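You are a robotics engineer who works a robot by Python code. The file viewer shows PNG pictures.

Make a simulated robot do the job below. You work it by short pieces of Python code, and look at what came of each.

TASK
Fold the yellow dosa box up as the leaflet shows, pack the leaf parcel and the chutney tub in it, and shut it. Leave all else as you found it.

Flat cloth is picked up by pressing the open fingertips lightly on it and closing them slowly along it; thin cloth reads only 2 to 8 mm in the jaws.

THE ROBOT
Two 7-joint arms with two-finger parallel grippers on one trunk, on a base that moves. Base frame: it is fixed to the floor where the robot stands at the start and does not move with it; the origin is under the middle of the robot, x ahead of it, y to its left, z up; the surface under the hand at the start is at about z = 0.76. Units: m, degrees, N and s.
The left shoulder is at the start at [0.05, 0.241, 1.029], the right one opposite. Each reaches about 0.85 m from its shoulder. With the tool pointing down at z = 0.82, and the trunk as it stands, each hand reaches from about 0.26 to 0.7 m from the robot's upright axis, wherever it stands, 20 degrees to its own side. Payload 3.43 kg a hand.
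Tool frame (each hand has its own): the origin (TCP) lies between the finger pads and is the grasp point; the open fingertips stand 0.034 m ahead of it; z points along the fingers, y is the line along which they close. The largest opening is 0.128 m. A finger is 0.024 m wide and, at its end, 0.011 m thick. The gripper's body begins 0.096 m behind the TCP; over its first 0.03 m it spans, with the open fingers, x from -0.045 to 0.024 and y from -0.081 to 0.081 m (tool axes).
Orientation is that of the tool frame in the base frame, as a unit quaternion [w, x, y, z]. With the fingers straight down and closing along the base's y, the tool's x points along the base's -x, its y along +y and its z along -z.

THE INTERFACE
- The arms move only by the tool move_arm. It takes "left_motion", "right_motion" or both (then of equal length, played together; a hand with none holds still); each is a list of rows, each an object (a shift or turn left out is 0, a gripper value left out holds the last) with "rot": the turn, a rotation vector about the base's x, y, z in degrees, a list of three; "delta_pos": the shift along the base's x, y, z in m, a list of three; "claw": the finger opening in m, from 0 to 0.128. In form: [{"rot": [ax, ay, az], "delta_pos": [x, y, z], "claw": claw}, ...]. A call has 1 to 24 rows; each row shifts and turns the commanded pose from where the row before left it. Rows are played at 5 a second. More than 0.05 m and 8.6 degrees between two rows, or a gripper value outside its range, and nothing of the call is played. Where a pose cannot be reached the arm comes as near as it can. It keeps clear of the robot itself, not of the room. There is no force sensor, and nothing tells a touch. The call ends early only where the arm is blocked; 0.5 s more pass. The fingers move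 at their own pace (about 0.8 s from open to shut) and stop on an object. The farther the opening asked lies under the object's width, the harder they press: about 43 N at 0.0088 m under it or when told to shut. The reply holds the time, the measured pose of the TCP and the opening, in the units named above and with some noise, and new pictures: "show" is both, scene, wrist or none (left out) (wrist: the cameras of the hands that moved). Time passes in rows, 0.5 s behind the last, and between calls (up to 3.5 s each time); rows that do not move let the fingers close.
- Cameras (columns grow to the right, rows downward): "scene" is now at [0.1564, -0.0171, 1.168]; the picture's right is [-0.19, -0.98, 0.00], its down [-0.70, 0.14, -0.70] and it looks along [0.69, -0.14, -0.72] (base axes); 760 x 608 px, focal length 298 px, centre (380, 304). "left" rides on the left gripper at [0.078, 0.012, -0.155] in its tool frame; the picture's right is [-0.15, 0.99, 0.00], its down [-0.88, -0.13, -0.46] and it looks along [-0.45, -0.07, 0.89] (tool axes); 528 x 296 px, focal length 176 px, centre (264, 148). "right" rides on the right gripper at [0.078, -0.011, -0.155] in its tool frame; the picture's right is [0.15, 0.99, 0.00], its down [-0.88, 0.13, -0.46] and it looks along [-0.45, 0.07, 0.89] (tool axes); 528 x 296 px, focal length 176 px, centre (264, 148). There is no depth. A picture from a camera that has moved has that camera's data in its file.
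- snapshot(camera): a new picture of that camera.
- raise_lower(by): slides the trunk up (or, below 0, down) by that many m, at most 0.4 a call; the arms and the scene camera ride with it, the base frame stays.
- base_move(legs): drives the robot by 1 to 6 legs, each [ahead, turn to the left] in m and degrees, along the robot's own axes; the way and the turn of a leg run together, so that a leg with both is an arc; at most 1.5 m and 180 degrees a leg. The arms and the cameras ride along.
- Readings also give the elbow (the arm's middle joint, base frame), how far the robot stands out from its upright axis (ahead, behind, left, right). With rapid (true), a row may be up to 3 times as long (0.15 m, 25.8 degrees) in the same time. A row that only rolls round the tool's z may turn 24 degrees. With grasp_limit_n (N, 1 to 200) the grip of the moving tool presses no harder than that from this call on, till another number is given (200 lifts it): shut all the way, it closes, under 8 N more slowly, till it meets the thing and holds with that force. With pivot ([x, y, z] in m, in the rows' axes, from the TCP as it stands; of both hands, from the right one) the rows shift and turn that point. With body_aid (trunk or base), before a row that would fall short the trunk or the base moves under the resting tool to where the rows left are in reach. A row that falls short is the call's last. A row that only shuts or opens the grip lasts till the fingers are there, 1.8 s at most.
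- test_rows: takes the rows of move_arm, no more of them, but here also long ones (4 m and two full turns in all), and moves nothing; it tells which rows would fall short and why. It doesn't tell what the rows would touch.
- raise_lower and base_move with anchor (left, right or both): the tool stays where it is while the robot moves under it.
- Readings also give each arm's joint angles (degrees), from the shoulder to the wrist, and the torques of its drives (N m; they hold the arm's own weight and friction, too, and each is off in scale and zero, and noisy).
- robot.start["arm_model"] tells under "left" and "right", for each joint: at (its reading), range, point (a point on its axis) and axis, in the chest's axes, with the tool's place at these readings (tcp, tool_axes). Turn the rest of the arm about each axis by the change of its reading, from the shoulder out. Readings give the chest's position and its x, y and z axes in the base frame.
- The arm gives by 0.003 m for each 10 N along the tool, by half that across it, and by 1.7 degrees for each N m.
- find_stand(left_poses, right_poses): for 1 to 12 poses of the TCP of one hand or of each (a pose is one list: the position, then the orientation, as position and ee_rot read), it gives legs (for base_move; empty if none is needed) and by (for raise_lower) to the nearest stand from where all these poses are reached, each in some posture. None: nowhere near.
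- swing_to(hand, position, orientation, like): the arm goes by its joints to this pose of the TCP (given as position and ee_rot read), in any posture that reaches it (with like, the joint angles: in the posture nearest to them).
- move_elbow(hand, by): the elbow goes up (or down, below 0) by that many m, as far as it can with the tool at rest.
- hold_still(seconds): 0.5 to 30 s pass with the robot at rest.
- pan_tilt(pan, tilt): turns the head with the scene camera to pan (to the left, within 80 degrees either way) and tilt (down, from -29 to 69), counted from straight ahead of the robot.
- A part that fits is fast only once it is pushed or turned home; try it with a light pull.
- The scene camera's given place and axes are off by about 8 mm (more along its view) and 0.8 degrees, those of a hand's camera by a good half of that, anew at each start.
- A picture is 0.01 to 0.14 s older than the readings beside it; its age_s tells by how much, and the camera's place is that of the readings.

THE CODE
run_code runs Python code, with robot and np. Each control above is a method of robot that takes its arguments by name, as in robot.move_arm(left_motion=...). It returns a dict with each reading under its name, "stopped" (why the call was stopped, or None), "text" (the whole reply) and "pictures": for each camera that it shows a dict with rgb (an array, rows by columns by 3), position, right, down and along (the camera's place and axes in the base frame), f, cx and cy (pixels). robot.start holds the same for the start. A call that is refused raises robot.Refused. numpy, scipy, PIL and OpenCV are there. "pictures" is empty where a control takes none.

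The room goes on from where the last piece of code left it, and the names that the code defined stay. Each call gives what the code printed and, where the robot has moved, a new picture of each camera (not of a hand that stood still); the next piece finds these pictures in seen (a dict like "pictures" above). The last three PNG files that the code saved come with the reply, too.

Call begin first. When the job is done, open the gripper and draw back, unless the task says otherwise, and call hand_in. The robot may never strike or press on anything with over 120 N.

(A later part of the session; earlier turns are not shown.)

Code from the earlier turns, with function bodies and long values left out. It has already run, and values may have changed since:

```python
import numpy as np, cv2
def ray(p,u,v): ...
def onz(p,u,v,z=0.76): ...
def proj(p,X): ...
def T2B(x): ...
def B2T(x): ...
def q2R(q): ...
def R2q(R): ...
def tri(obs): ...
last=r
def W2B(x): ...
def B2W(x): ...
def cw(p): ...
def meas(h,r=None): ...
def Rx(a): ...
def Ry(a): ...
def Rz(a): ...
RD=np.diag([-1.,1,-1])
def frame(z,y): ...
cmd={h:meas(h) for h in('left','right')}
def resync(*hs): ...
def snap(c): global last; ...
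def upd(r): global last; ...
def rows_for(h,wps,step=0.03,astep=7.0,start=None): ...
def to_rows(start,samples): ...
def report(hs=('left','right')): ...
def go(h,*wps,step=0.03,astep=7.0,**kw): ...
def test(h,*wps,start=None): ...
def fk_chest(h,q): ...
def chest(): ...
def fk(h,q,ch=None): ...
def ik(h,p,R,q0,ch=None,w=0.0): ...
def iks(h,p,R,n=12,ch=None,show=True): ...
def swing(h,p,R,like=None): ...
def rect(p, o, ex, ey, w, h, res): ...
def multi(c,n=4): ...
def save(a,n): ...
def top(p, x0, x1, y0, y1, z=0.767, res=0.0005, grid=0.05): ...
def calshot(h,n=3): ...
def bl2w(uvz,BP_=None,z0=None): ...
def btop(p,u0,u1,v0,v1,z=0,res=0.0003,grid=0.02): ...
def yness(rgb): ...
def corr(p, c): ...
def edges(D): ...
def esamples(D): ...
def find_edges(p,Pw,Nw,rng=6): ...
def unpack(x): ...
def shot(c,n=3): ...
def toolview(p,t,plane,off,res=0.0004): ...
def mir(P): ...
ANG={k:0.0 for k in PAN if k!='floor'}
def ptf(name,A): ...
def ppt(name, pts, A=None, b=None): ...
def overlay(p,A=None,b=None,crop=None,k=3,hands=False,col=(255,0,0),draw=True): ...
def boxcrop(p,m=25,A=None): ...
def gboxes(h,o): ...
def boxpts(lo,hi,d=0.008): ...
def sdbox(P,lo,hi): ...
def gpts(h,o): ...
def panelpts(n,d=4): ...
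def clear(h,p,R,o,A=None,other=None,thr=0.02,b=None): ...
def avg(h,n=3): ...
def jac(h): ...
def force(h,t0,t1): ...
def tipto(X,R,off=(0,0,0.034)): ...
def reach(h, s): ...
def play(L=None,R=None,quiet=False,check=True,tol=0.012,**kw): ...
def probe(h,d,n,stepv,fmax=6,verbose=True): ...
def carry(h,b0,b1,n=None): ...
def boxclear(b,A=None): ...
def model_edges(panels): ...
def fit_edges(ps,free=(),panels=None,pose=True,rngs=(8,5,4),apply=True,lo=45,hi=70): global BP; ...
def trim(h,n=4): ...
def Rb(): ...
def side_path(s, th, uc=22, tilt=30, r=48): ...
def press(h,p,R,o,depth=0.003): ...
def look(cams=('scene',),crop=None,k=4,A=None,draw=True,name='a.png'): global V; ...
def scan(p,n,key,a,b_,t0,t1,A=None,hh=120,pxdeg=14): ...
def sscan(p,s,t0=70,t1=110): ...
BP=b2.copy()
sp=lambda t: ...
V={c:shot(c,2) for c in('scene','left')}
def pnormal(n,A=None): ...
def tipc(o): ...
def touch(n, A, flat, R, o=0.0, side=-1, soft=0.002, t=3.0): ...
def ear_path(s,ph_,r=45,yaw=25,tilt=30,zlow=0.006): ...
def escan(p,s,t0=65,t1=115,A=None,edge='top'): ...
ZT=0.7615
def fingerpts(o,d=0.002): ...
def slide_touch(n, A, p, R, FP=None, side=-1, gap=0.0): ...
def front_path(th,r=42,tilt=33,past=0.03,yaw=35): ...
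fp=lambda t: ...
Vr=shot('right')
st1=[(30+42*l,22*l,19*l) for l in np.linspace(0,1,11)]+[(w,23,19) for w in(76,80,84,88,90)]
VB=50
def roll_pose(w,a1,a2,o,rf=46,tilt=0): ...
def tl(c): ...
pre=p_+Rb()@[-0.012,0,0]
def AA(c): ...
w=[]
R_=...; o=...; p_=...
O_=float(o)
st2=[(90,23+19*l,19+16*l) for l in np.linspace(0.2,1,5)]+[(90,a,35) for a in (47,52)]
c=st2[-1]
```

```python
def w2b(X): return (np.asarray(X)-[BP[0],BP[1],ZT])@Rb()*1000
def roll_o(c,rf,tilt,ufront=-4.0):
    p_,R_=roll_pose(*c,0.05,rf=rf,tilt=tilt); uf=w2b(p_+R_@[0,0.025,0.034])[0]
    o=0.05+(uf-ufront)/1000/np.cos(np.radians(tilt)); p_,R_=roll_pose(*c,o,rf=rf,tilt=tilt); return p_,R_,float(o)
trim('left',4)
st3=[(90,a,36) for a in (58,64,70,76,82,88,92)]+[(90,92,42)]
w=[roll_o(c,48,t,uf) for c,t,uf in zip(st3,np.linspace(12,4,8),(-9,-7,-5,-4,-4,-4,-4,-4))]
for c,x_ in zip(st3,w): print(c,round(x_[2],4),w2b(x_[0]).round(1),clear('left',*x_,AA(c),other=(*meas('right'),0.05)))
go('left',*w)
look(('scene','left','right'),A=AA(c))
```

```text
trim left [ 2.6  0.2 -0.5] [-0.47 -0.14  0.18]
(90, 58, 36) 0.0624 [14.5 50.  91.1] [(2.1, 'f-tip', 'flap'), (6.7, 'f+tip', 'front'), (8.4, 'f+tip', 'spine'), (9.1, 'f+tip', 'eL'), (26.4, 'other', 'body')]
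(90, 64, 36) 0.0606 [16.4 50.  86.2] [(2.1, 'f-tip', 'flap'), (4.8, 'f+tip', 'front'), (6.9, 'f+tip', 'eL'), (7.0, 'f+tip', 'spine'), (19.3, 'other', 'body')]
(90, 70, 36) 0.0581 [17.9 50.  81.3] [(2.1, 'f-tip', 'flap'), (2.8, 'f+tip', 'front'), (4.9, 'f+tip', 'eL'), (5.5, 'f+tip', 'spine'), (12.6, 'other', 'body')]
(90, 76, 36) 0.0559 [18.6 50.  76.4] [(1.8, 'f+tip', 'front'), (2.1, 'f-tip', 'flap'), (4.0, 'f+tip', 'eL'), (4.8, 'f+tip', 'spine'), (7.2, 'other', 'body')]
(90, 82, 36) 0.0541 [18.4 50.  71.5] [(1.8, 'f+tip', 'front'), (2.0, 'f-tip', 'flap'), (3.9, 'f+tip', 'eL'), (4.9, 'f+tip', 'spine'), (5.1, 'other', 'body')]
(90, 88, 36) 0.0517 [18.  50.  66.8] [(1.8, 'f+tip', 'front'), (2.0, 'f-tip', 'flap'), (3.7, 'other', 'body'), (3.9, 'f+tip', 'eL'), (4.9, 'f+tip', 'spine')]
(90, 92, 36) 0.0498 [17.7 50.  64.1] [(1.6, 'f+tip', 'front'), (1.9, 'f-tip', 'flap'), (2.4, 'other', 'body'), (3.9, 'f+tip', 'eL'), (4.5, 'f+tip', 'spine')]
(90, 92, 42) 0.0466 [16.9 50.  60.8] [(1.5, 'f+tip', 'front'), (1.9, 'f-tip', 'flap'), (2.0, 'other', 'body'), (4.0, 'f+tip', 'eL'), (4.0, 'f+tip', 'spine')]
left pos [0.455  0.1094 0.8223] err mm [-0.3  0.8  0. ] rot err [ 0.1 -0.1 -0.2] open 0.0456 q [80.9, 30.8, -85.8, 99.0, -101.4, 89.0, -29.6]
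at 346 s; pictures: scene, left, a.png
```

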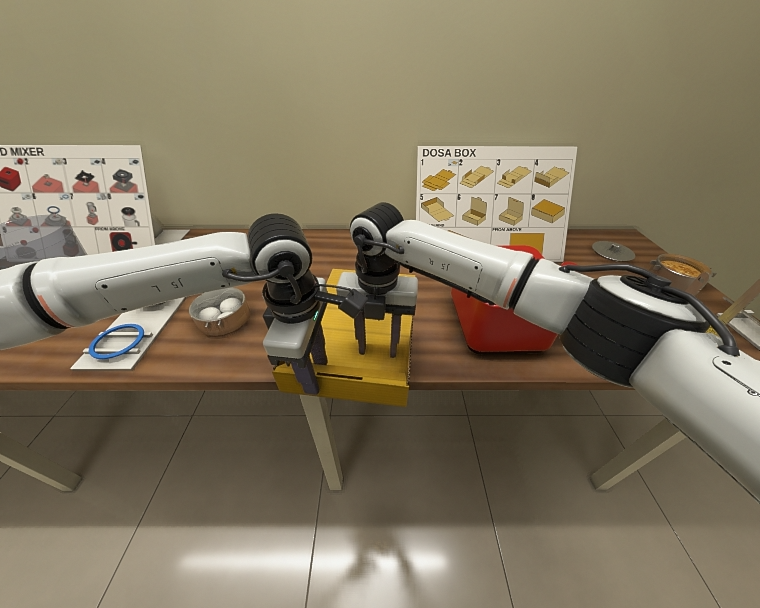

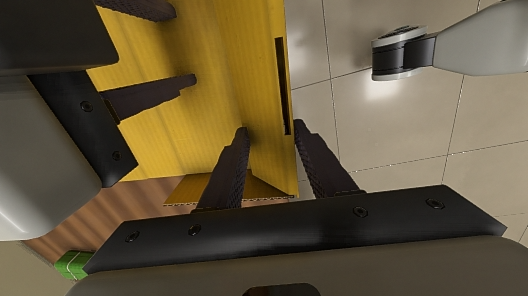

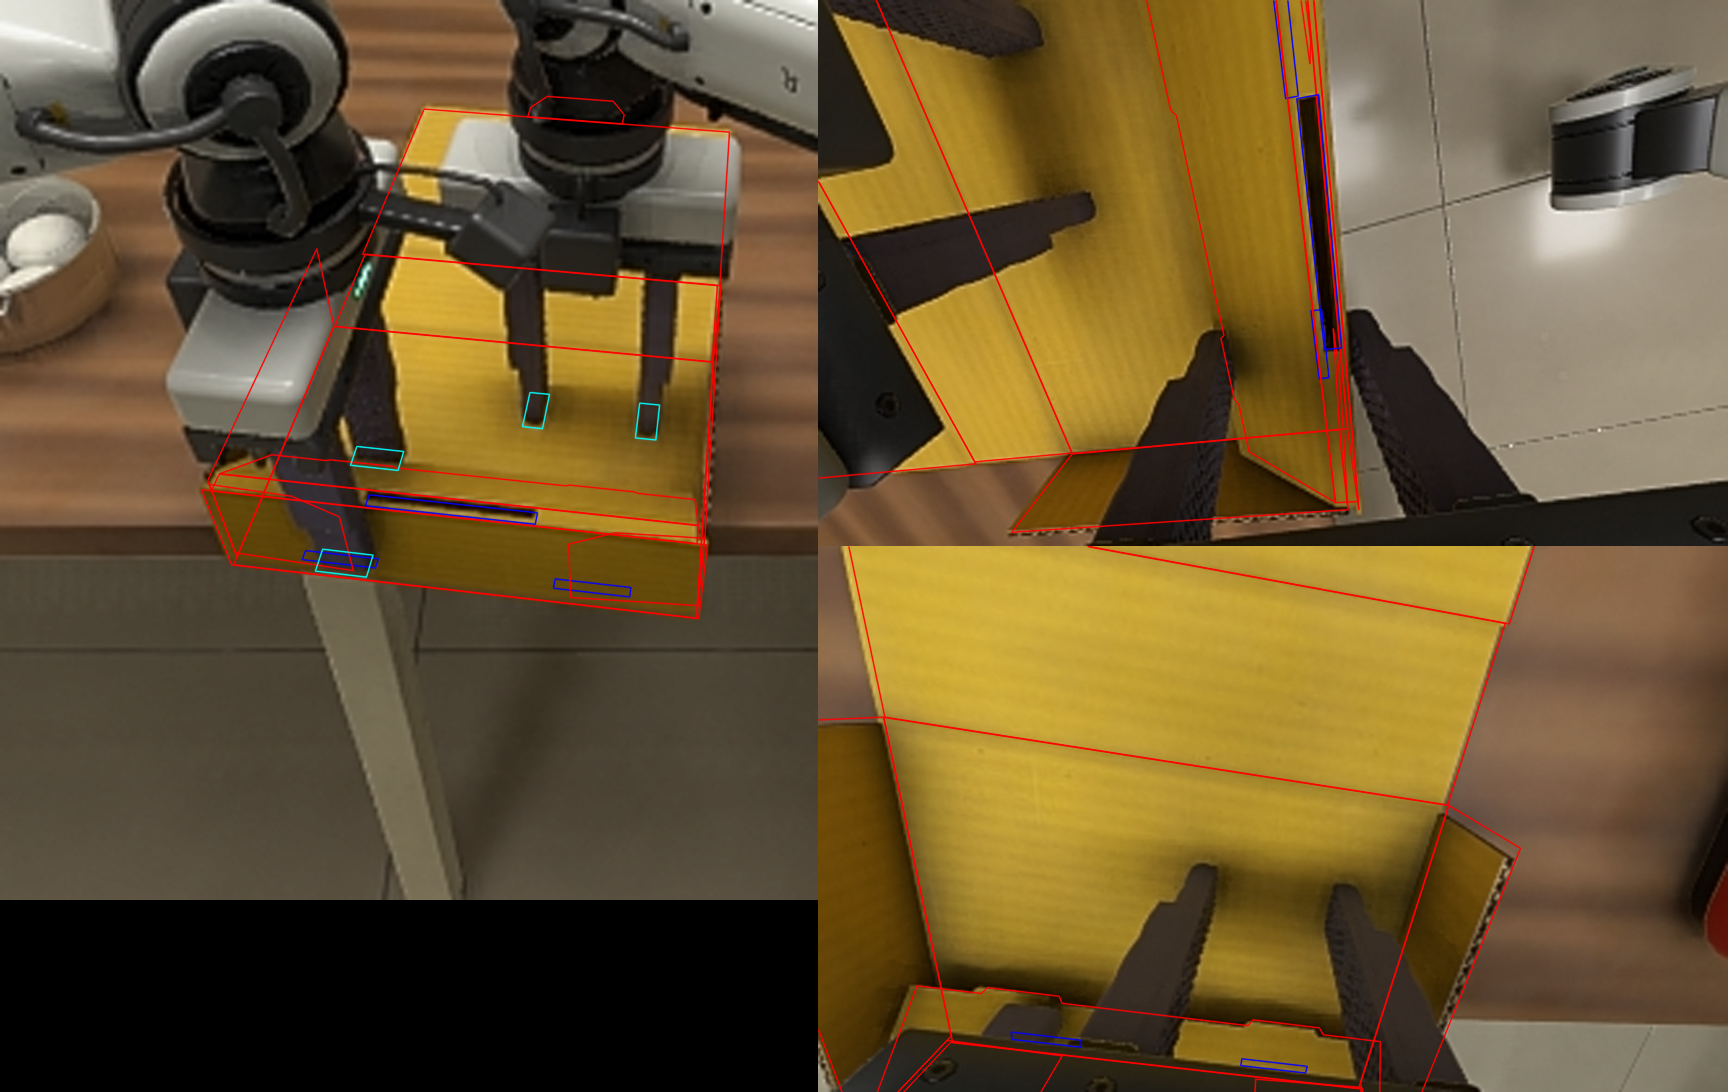

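```python
st4=[(90,92,a) for a in (48,54,60,66,72)]
w=[roll_o(c,47,t,-4) for c,t in zip(st4,np.linspace(4,1,5))]
for c,x_ in zip(st4,w): print(c,round(x_[2],4),w2b(x_[0]).round(1),clear('left',*x_,AA(c),other=(*meas('right'),0.05))[-3:])
w2=[]
for x_ in w: w2+= [x_,x_]
go('left',*w2)
look(('scene','left','right'),A=AA(c))
save(overlay(V['right'],AA(c),crop=(120,130,370,215),k=6,draw=False),'b.png')
```

```text
(90, 92, 48) 0.0424 [14.8 50.  58.1] [(3.0, 'other', 'body'), (3.9, 'f+tip', 'eL'), (4.2, 'f+tip', 'spine')]
(90, 92, 54) 0.0385 [13.3 50.  55.4] [(3.2, 'other', 'body'), (3.8, 'f+tip', 'spine'), (3.9, 'f+tip', 'eL')]
(90, 92, 60) 0.0344 [11.7 50.  53.1] [(3.4, 'f+tip', 'spine'), (3.5, 'other', 'body'), (3.9, 'f+tip', 'eL')]
(90, 92, 66) 0.03 [10.  50.  51.2] [(3.9, 'f+tip', 'eL'), (3.9, 'other', 'body'), (19.2, 'f-tip', 'table')]
(90, 92, 72) 0.0254 [ 8.1 50.  49.7] [(3.9, 'f+tip', 'eL'), (4.4, 'other', 'body'), (17.5, 'f-tip', 'table')]
left pos [0.4468 0.1089 0.8124] err mm [ 0.2 -0.9  1.2] rot err [ 0.1 -0.1 -0.1] open 0.0263 q [80.3, 30.4, -86.9, 97.5, -99.4, 88.8, -30.6]
at 348 s; pictures: scene, left, a.png, b.png
```

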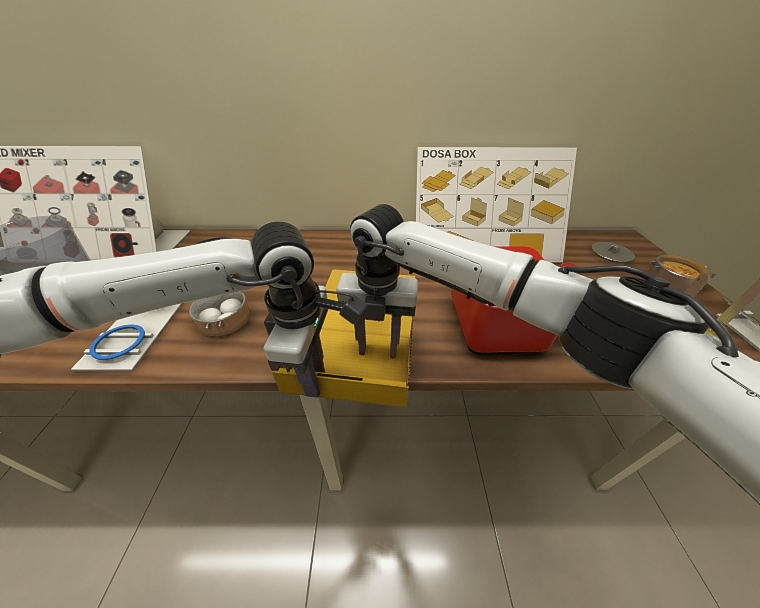

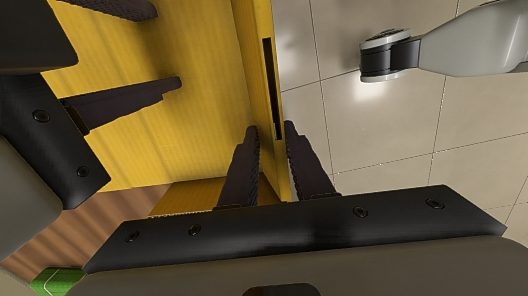

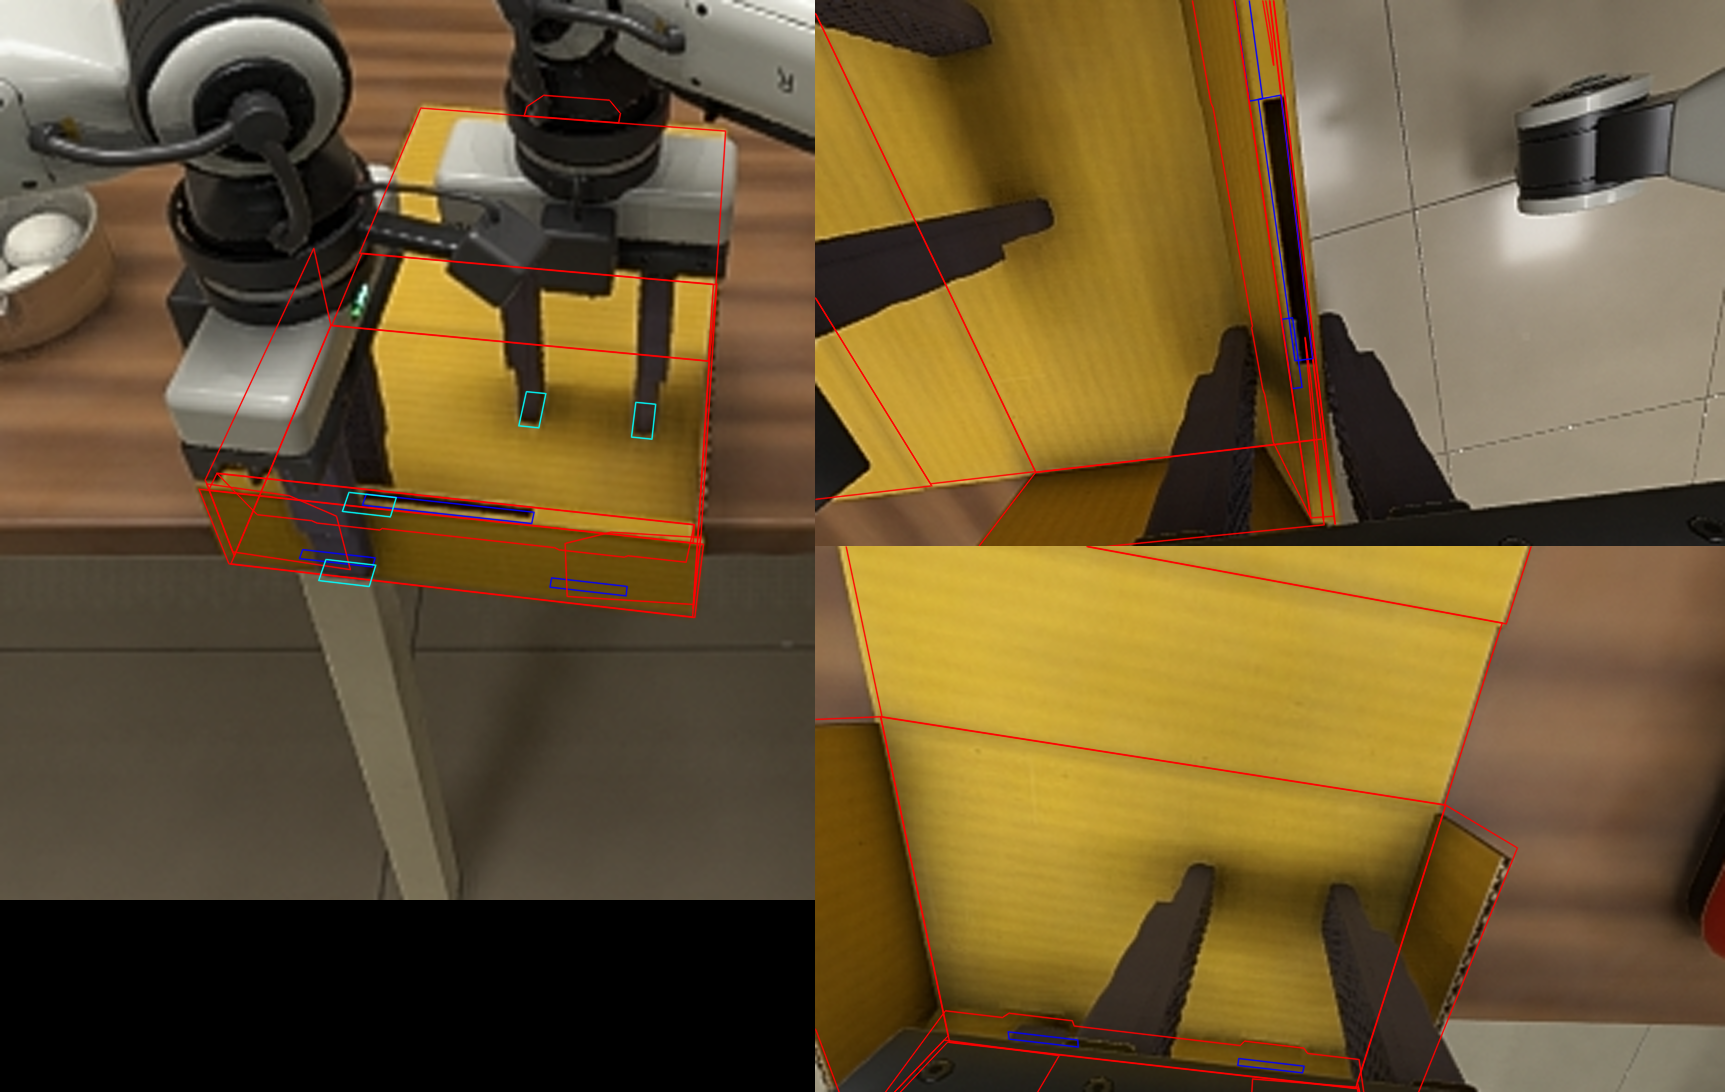

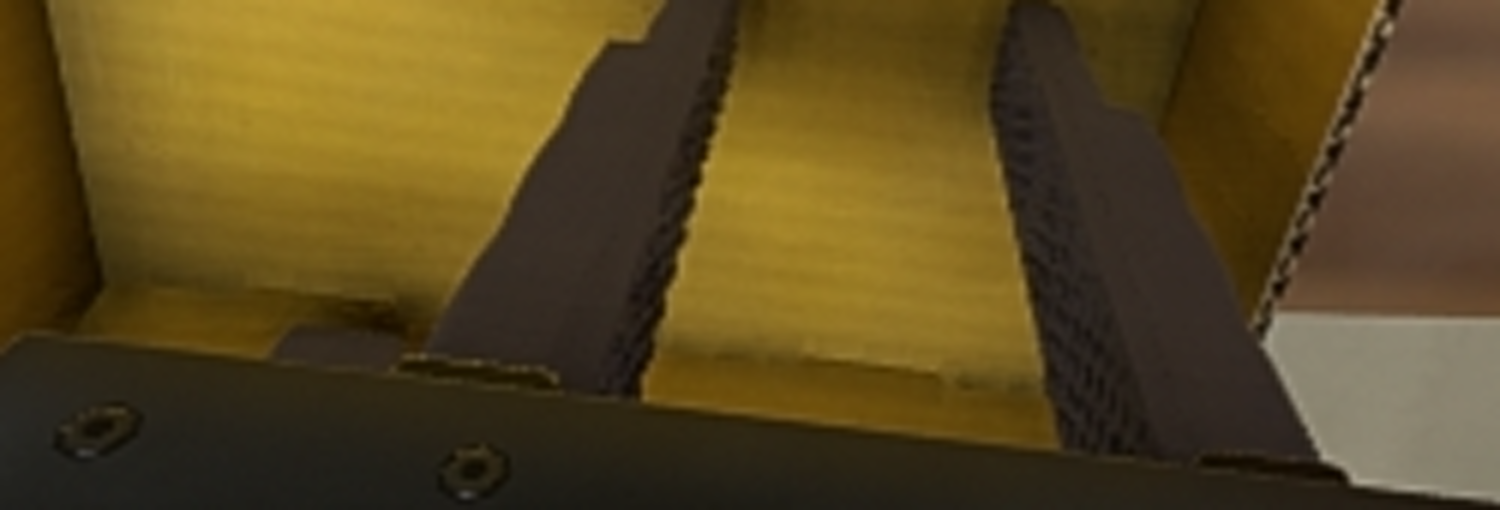

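```python
Rp=Rb()@Rz(90)@RD
def pinch_pose(o,z=49.5,v=50,uf=-3.5): return bl2w(np.array([uf+o*500,v,z])/1000),Rp,o
for o in (0.022,0.0185,0.015,0.0115):
    x_=pinch_pose(o); go('left',x_,x_,check=False)
    print(last['left_opening'])
c=(90,90,90); look(('scene','left','right'),A=AA(c))
save(overlay(V['right'],AA(c),crop=(120,130,370,215),k=6,draw=False),'b.png')
```

```text
left pos [0.4467 0.109  0.8124] err mm [ 0.7 -0.9  1.4] rot err [-0.1 -1.   0. ] open 0.0262 q [80.3, 30.4, -86.9, 97.3, -99.2, 88.9, -30.7]
0.0262
left pos [0.4462 0.109  0.8125] err mm [ 2.  -1.1  1.5] rot err [-0.1 -1.1  0. ] open 0.0255 q [80.3, 30.5, -86.8, 97.6, -99.2, 88.9, -30.6]
0.0255
left pos [0.4468 0.109  0.8144] err mm [ 4.3 -1.4  3.4] rot err [-0.1 -1.1 -0.1] open 0.0252 q [80.3, 30.7, -86.8, 98.0, -99.4, 88.8, -30.3]
0.0252
left pos [0.4445 0.1092 0.8132] err mm [ 3.7 -1.4  2.2] rot err [-0.1 -1.5  0. ] open 0.0251 q [80.3, 31.0, -86.9, 98.8, -99.7, 88.7, -29.7]
0.0251
at 351 s; pictures: scene, a.png, b.png
```

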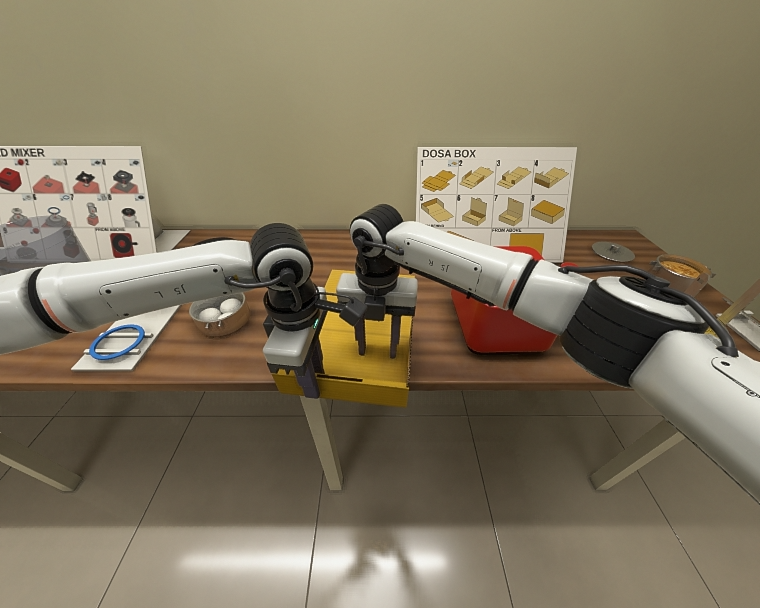

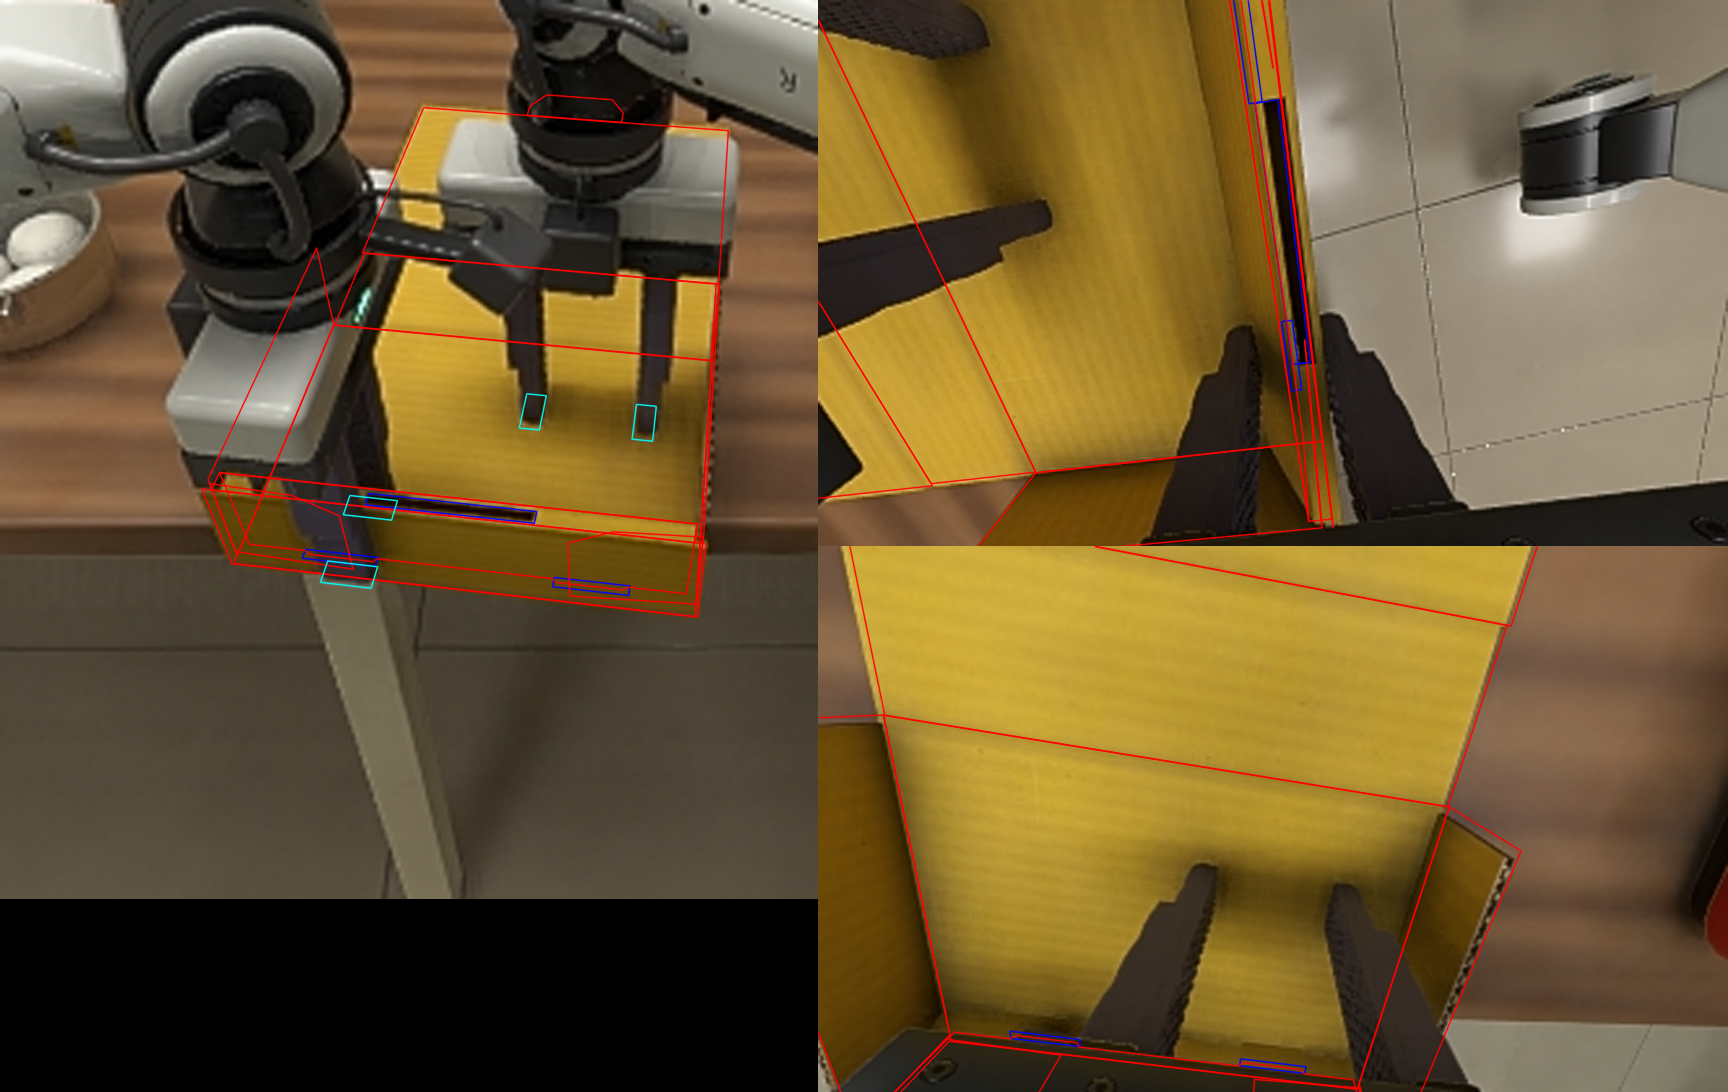

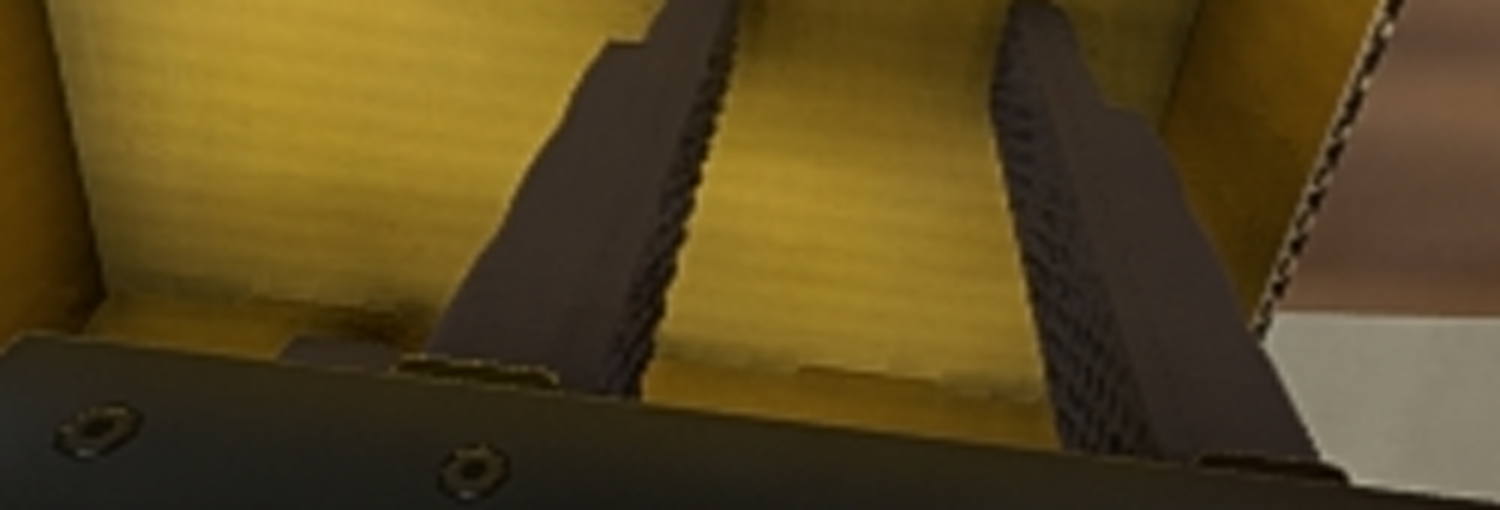

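```python
x_=pinch_pose(0.029,z=50,uf=-4.5); go('left',x_,x_,check=False)
x_=pinch_pose(0.032,z=45,uf=-5.5); go('left',x_,x_,check=False)
x_=pinch_pose(0.0355,z=39,uf=-5.5); go('left',x_,x_,check=False)
print(clear('left',*x_,AA((90,92,68)),other=(*meas('right'),0.05)))
look(('left','right'),A=AA((90,92,68)),name='b.png')
for o in (0.032,0.0285,0.025):
    x_=pinch_pose(o,z=39.3,uf=-4.5); go('left',x_,x_,check=False)
look(('scene','left','right'),A=AA((90,90,76)))
```

```text
left pos [0.4493 0.1099 0.81  ] err mm [ 0.9  0.4 -1.5] rot err [ 0.1  0.1 -0.1] open 0.0293 q [80.1, 29.9, -86.9, 95.9, -98.5, 89.2, -31.6]
left pos [0.4488 0.1091 0.8051] err mm [-0.1 -0.4 -1.4] rot err [ 0.2  0.1 -0.1] open 0.0303 q [79.7, 29.8, -87.2, 95.6, -99.0, 88.7, -31.7]
left pos [0.4519 0.1093 0.7987] err mm [ 1.2  0.  -1.8] rot err [ 0.   0.  -0.1] open 0.0358 q [79.2, 29.5, -87.5, 94.8, -99.5, 88.0, -32.3]
[(1.2, 'other', 'body'), (2.7, 'f-tip', 'flap'), (3.0, 'f+up', 'front'), (3.0, 'f+up', 'spine'), (5.0, 'f-tip', 'floor'), (5.4, 'f+tip', 'eL'), (6.5, 'f-tip', 'table')]
left pos [0.4509 0.11   0.7989] err mm [ 1.   0.6 -1.9] rot err [ 0.2  0.1 -0.2] open 0.0317 q [79.1, 29.7, -87.5, 95.3, -99.6, 88.0, -32.0]
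left pos [0.4494 0.1092 0.7995] err mm [ 1.2 -0.4 -1.3] rot err [ 0.  -0.5 -0.2] open 0.0307 q [79.1, 30.0, -87.6, 95.9, -99.9, 87.9, -31.6]
left pos [0.447  0.1105 0.799 ] err mm [ 0.6  0.6 -1.8] rot err [ 0.1 -0.7 -0.2] open 0.028 q [79.1, 30.3, -87.6, 96.8, -100.3, 87.7, -31.1]
at 356 s; pictures: scene, left, b.png, a.png
```

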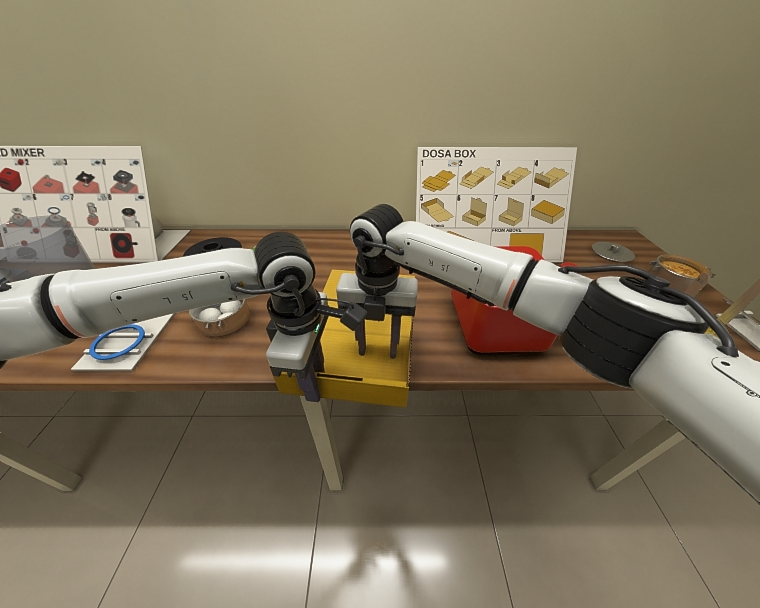

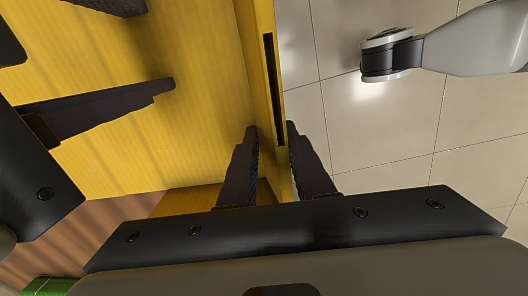

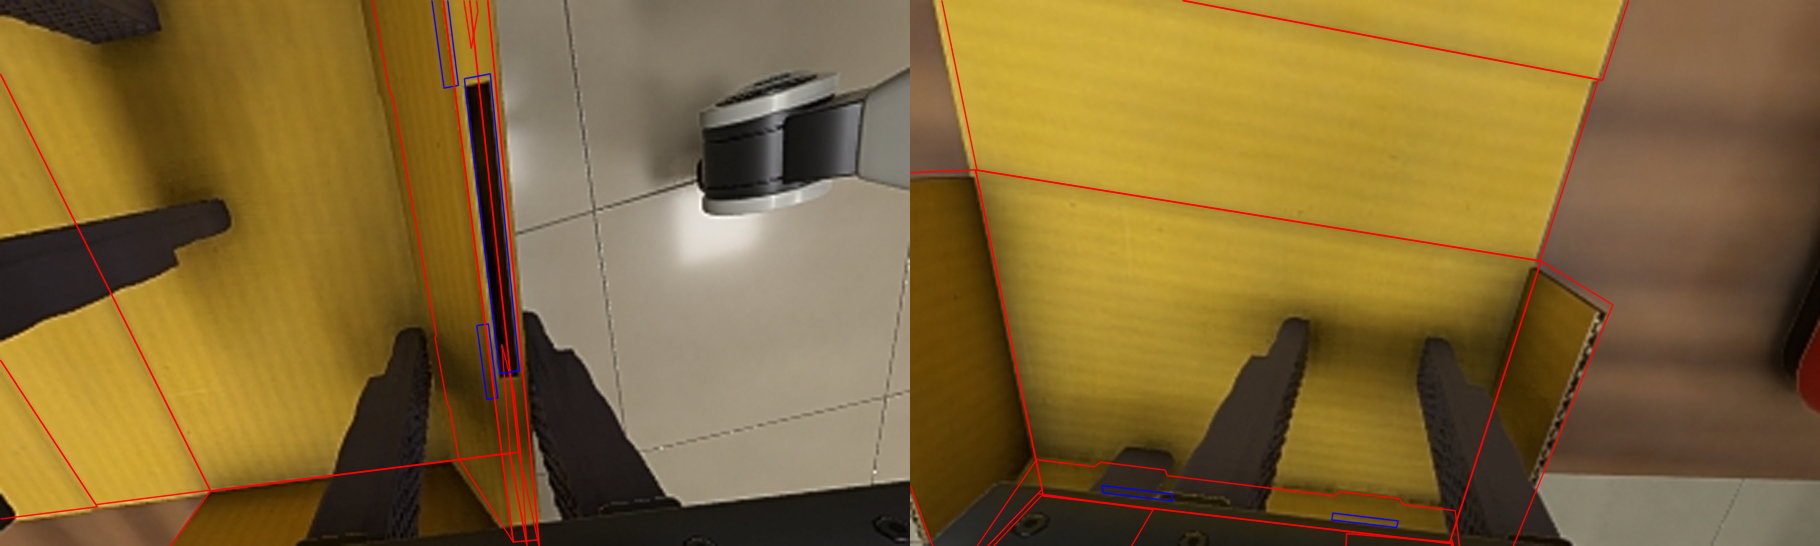

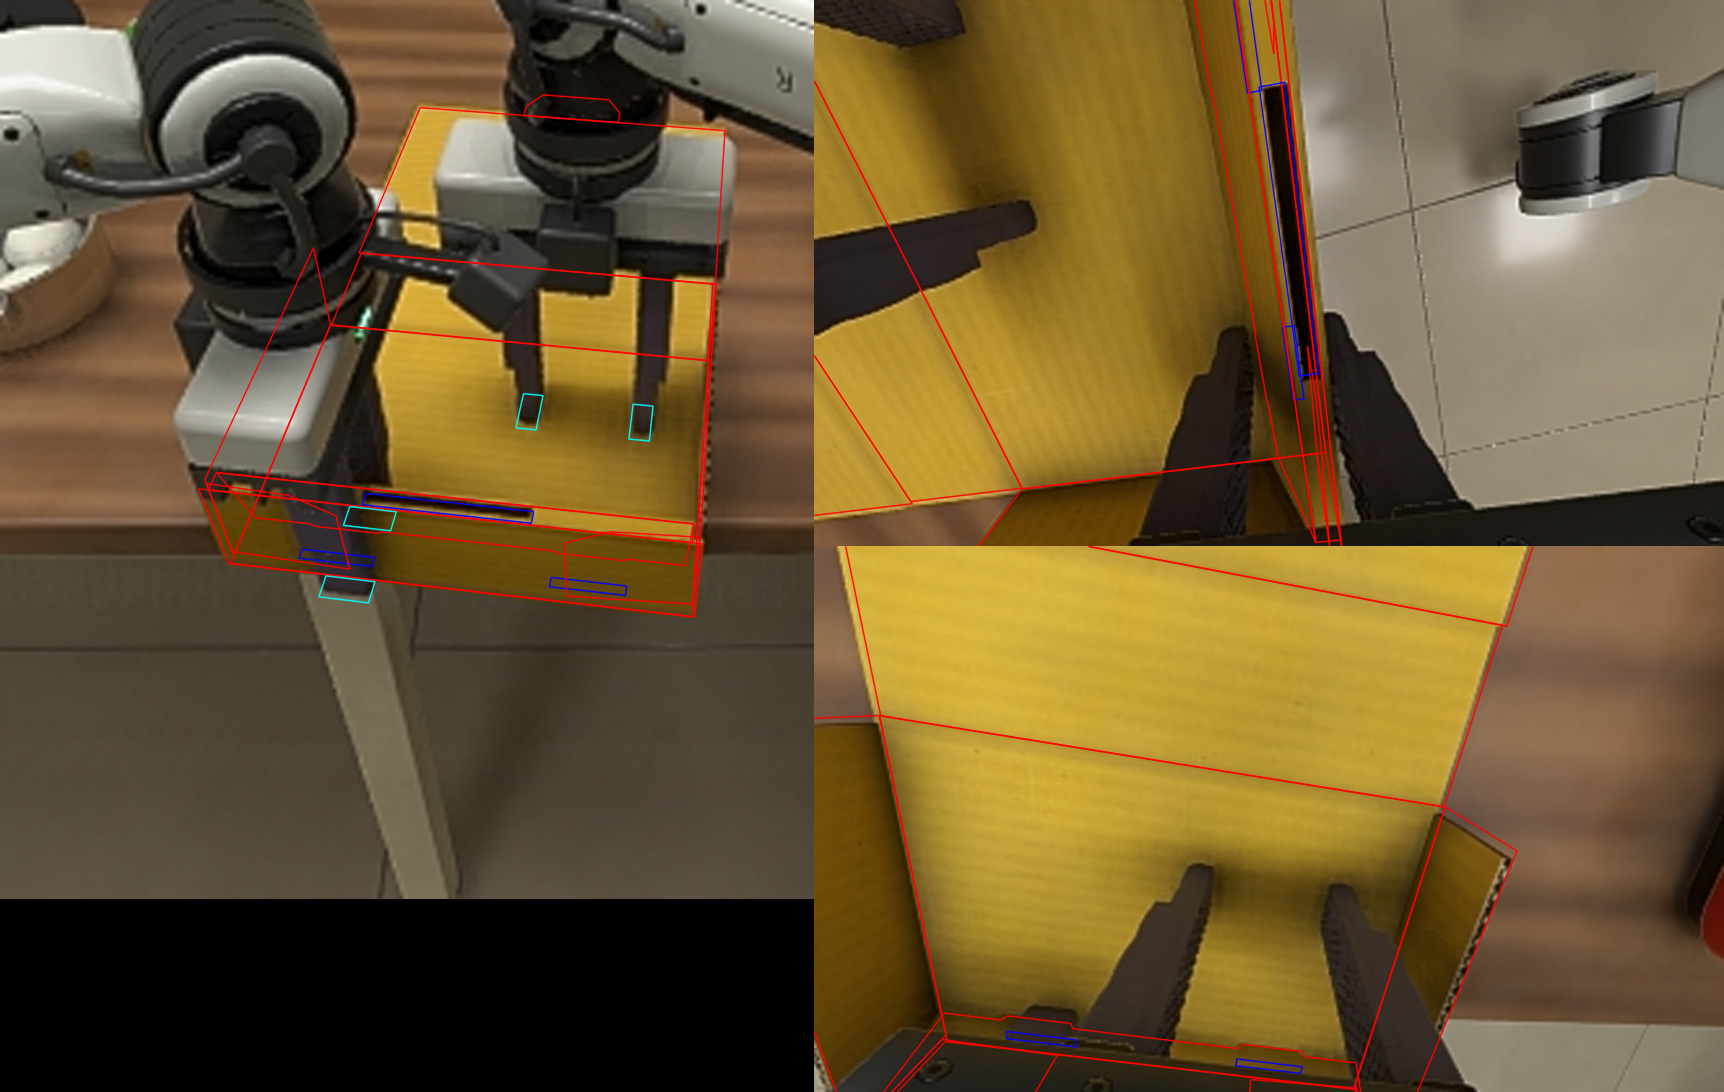

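```python
for i in range(6):
    oa=last['left_opening']; oc=max(oa-0.0058,0.006)
    p_,R_,_=pinch_pose(max(oa-0.0015,0.012),z=40.5,uf=-4.5)
    go('left',(p_,R_,oc),(p_,R_,oc),(p_,R_,oc),check=False,grasp_limit_n=28)
    print('cmd',round(oc,4))
    if last['left_opening']<0.014: break
look(('scene','left','right'),A=AA((90,90,85)))
```

```text
left pos [0.4464 0.111  0.798 ] err mm [-0.8  1.2 -4. ] rot err [-0.2 -0.3 -0.2] open 0.0247 q [79.1, 30.3, -87.6, 96.7, -100.0, 87.9, -31.3]
cmd 0.0222
left pos [0.4445 0.1104 0.7999] err mm [-1.1  0.5 -2.1] rot err [-0.1 -0.8 -0.4] open 0.0219 q [79.1, 30.6, -87.6, 97.4, -100.3, 87.7, -30.8]
cmd 0.0189
left pos [0.4442 0.1109 0.7998] err mm [ 0.   0.7 -2.2] rot err [-0.1 -0.5 -0.4] open 0.0196 q [79.1, 30.5, -87.5, 97.3, -100.0, 88.0, -31.0]
cmd 0.0161
left pos [0.4421 0.1131 0.7997] err mm [-1.   2.8 -2.3] rot err [-0.1 -0.5 -0.4] open 0.0161 q [79.0, 30.7, -87.6, 97.7, -100.0, 88.0, -30.7]
cmd 0.0138
left pos [0.4424 0.1116 0.7996] err mm [ 1.   1.  -2.4] rot err [ 0.   0.  -0.2] open 0.0125 q [79.0, 30.7, -87.5, 97.8, -99.8, 88.1, -30.6]
cmd 0.0103
at 360 s; pictures: scene, left, a.png
```

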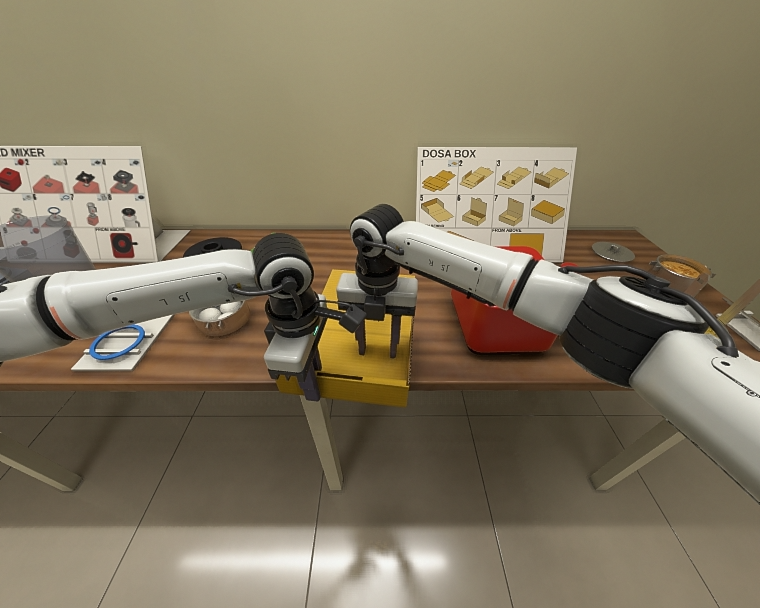

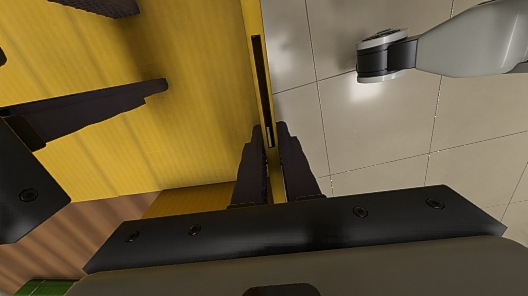

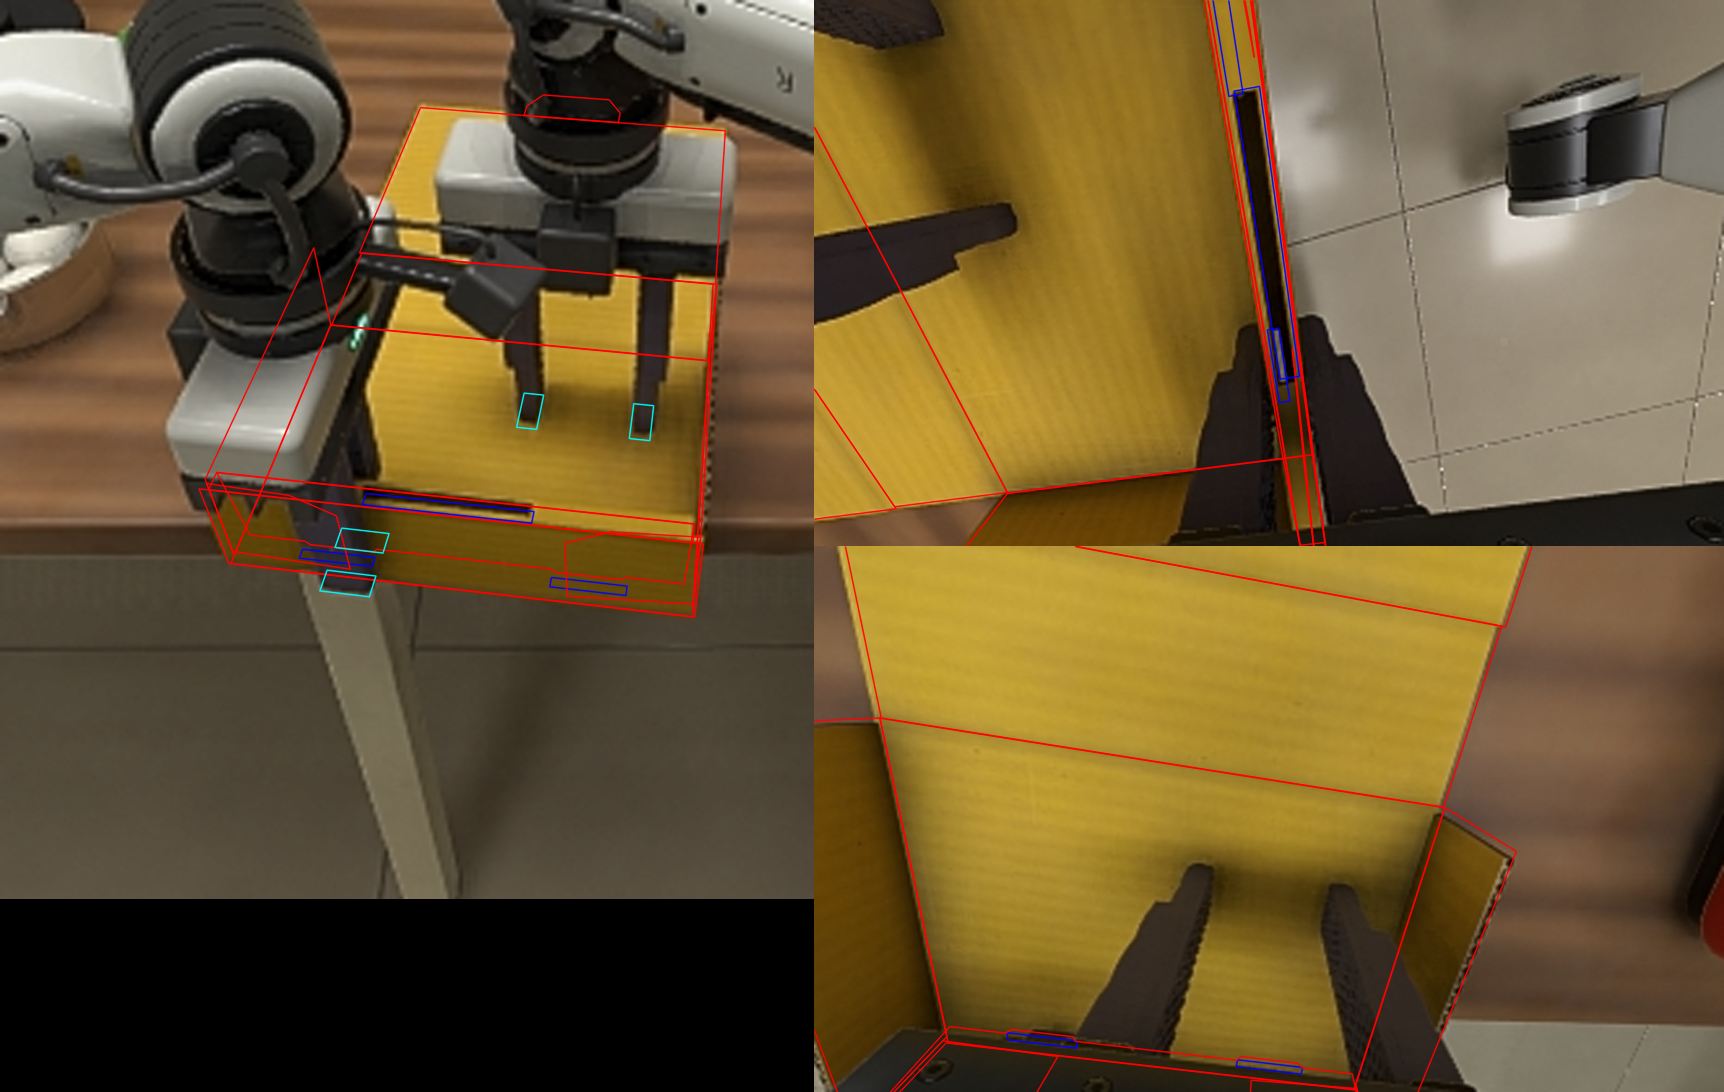

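```python
go('left',(None,None,0.007),(None,None,0.007),(None,None,0.007),check=False)
ANG.update(front=90,spine=90,flap=90)
pr,Rr=cmd['right']
go('right',(pr+[0,0,0.012],None),(pr+Rb()@[0.0,-0.012,0.03],None),(pr+Rb()@[0.01,-0.015,0.09],None),step=0.01)
# camera behind, tool leaning back, looking at the inside of the front wall
Rl=Rb()@Ry(25)@Rz(-180)@RD; pl=tipto(ppt('floor',(55,-55,45)),Rl)
print(clear('right',pl,Rl,0.09,other=(*meas('left'),0.012)))
test('right',(pl+[0,0,0.04],Rl),(pl,Rl))
```

```text
left pos [0.4404 0.1122 0.7994] err mm [-0.9  1.6 -2.6] rot err [ 0.1  0.5 -0.2] open 0.0106 q [79.0, 30.6, -87.5, 97.3, -99.3, 88.4, -30.9]
right pos [ 0.5391 -0.0169  0.8757] err mm [-3.2  2.   0.7] rot err [-0.1 -0.   0.1] open 0.0505 q [84.3, 3.2, -76.4, 57.5, -102.1, 98.1, 60.0]
[(0.7, 'f+tip', 'sR'), (14.4, 'other', 'body')]
every row is in reach
at 364 s; pictures: scene, right
```

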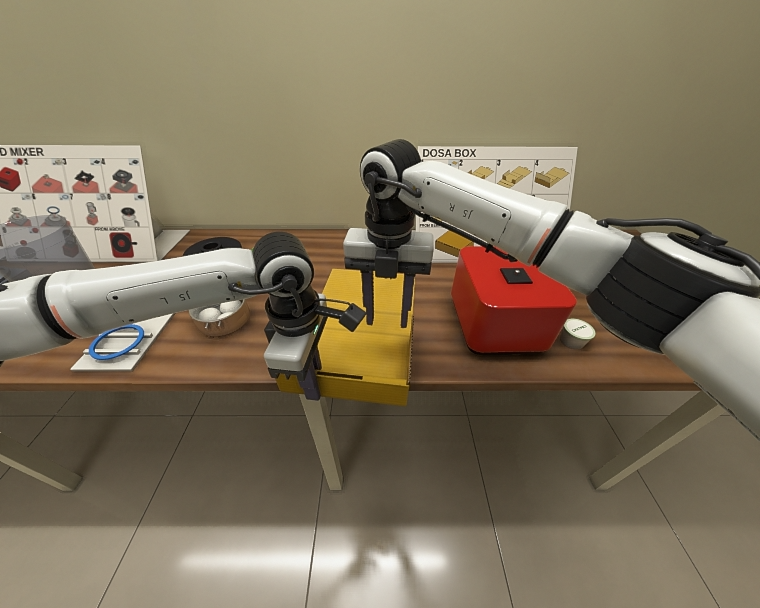

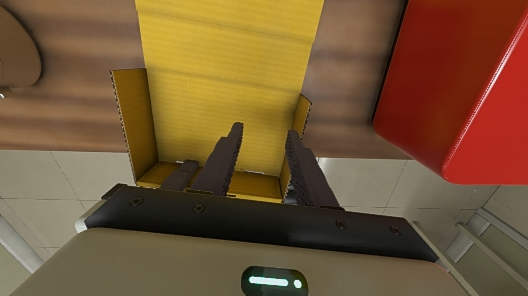

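```python
pl=tipto(ppt('floor',(65,-52,30)),Rl); print(clear('right',pl,Rl,0.07,other=(*meas('left'),0.012)))
for t in np.linspace(0,1,4):
    p_=cmd['right'][0]*(1-t)+(pl+[0,0,0.04])*t; print(clear('right',p_,Rb()@Ry(25*t)@Rz(-180)@RD,0.07,other=(*meas('left'),0.012)))
go('right',(pl+[0,0,0.04],Rl,0.07),(pl,Rl))
Vr=shot('right',4)
def faceview(p,u=8.5,z0=-15,z1=75,res=0.0002):
    o=bl2w(np.array([u,-125,z1])/1000); return rect(p,o,Rb()[:,1],[0,0,-1],0.25,(z1-z0)/1000,res)
save(np.vstack([faceview(Vr)]),'b.png'); save(overlay(Vr,crop=(100,60,400,210),k=5,draw=False),'a.png')
```

```text
[(9.7, 'f+up', 'sR'), (21.5, 'other', 'body')]
[(37.2, 'other', 'body')]
[(34.3, 'other', 'body')]
[(11.7, 'f+tip', 'sR'), (30.5, 'other', 'body')]
[(26.0, 'other', 'body')]
time_s: 366.6
left_position: [0.7775, 0.1512, 0.801]
left_ee_rot: [-0.001, -0.315, 0.949, 0.001]
left_opening: 0.0106
left_joint angles: [81.5, 30.8, -88.7, 97.8, -97.4, 88.1, -30.4]
left_joint torques: [15.8, 1.12, 4.21, 0.51, 0.04, -0.01, 0.07]
left_elbow: [0.875, 0.4357, 1.0492]
right_position: [0.7372, 0.0299, 0.8344]
right_ee_rot: [-0.094, 0.874, -0.436, -0.192]
right_opening: 0.0701
right_joint angles: [85.7, -18.2, -88.5, 8.2, -79.5, 106.9, 35.4]
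right_joint torques: [16.01, -0.9, 0.15, 0.57, 0.28, 0.38, 0.05]
right_elbow: [0.5219, 0.0687, 1.0676]
right hand out of reach, approached as far as the arm can: row 6 (row 6: the arm is stretched; short by 0.012 m and 0.0 degrees)
right joints allow a turn about the tool's z of: [0.0, -210.0]
trunk travel left (down, up): [-0.268, 0.133]
robot x, y, heading: [0.3757, 0.3973, -46.0]
stands out: [0.68, 0.28, 0.441, 0.305]
chest position: [0.3753, 0.3989, 1.0883]
chest axes: [[0.6971, -0.717, 0.0], [0.717, 0.6971, 0.0], [0.0, 0.0, 1.0]]
head pan, tilt: [0.0, 42.1]
right pos [ 0.5009 -0.0018  0.8344] err mm [-2.9 -1.1 12.1] rot err [-0.2 -0.3  0.2] open 0.0701 q [85.7, -18.2, -88.5, 8.2, -79.5, 106.9, 35.4]
Traceback (most recent call last):
  File "code64", line 5, in <module>
    go('right',(pl+[0,0,0.04],Rl,0.07),(pl,Rl))
    ~~^^^^^^^^^^^^^^^^^^^^^^^^^^^^^^^^^^^^^^^^^
  File "code7", line 46, in go
    return play(**{'L' if h=='left' else 'R':s},**kw)
  File "code22", line 22, in play
    print(r['text']); report(sm.keys()); resync(*sm.keys()); raise RuntimeError('fell short or blocked')
                                                             ^^^^^^^^^^^^^^^^^^^^^^^^^^^^^^^^^^^^^^^^^^^
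RuntimeError: fell short or blocked
at 367 s; pictures: scene, right
```

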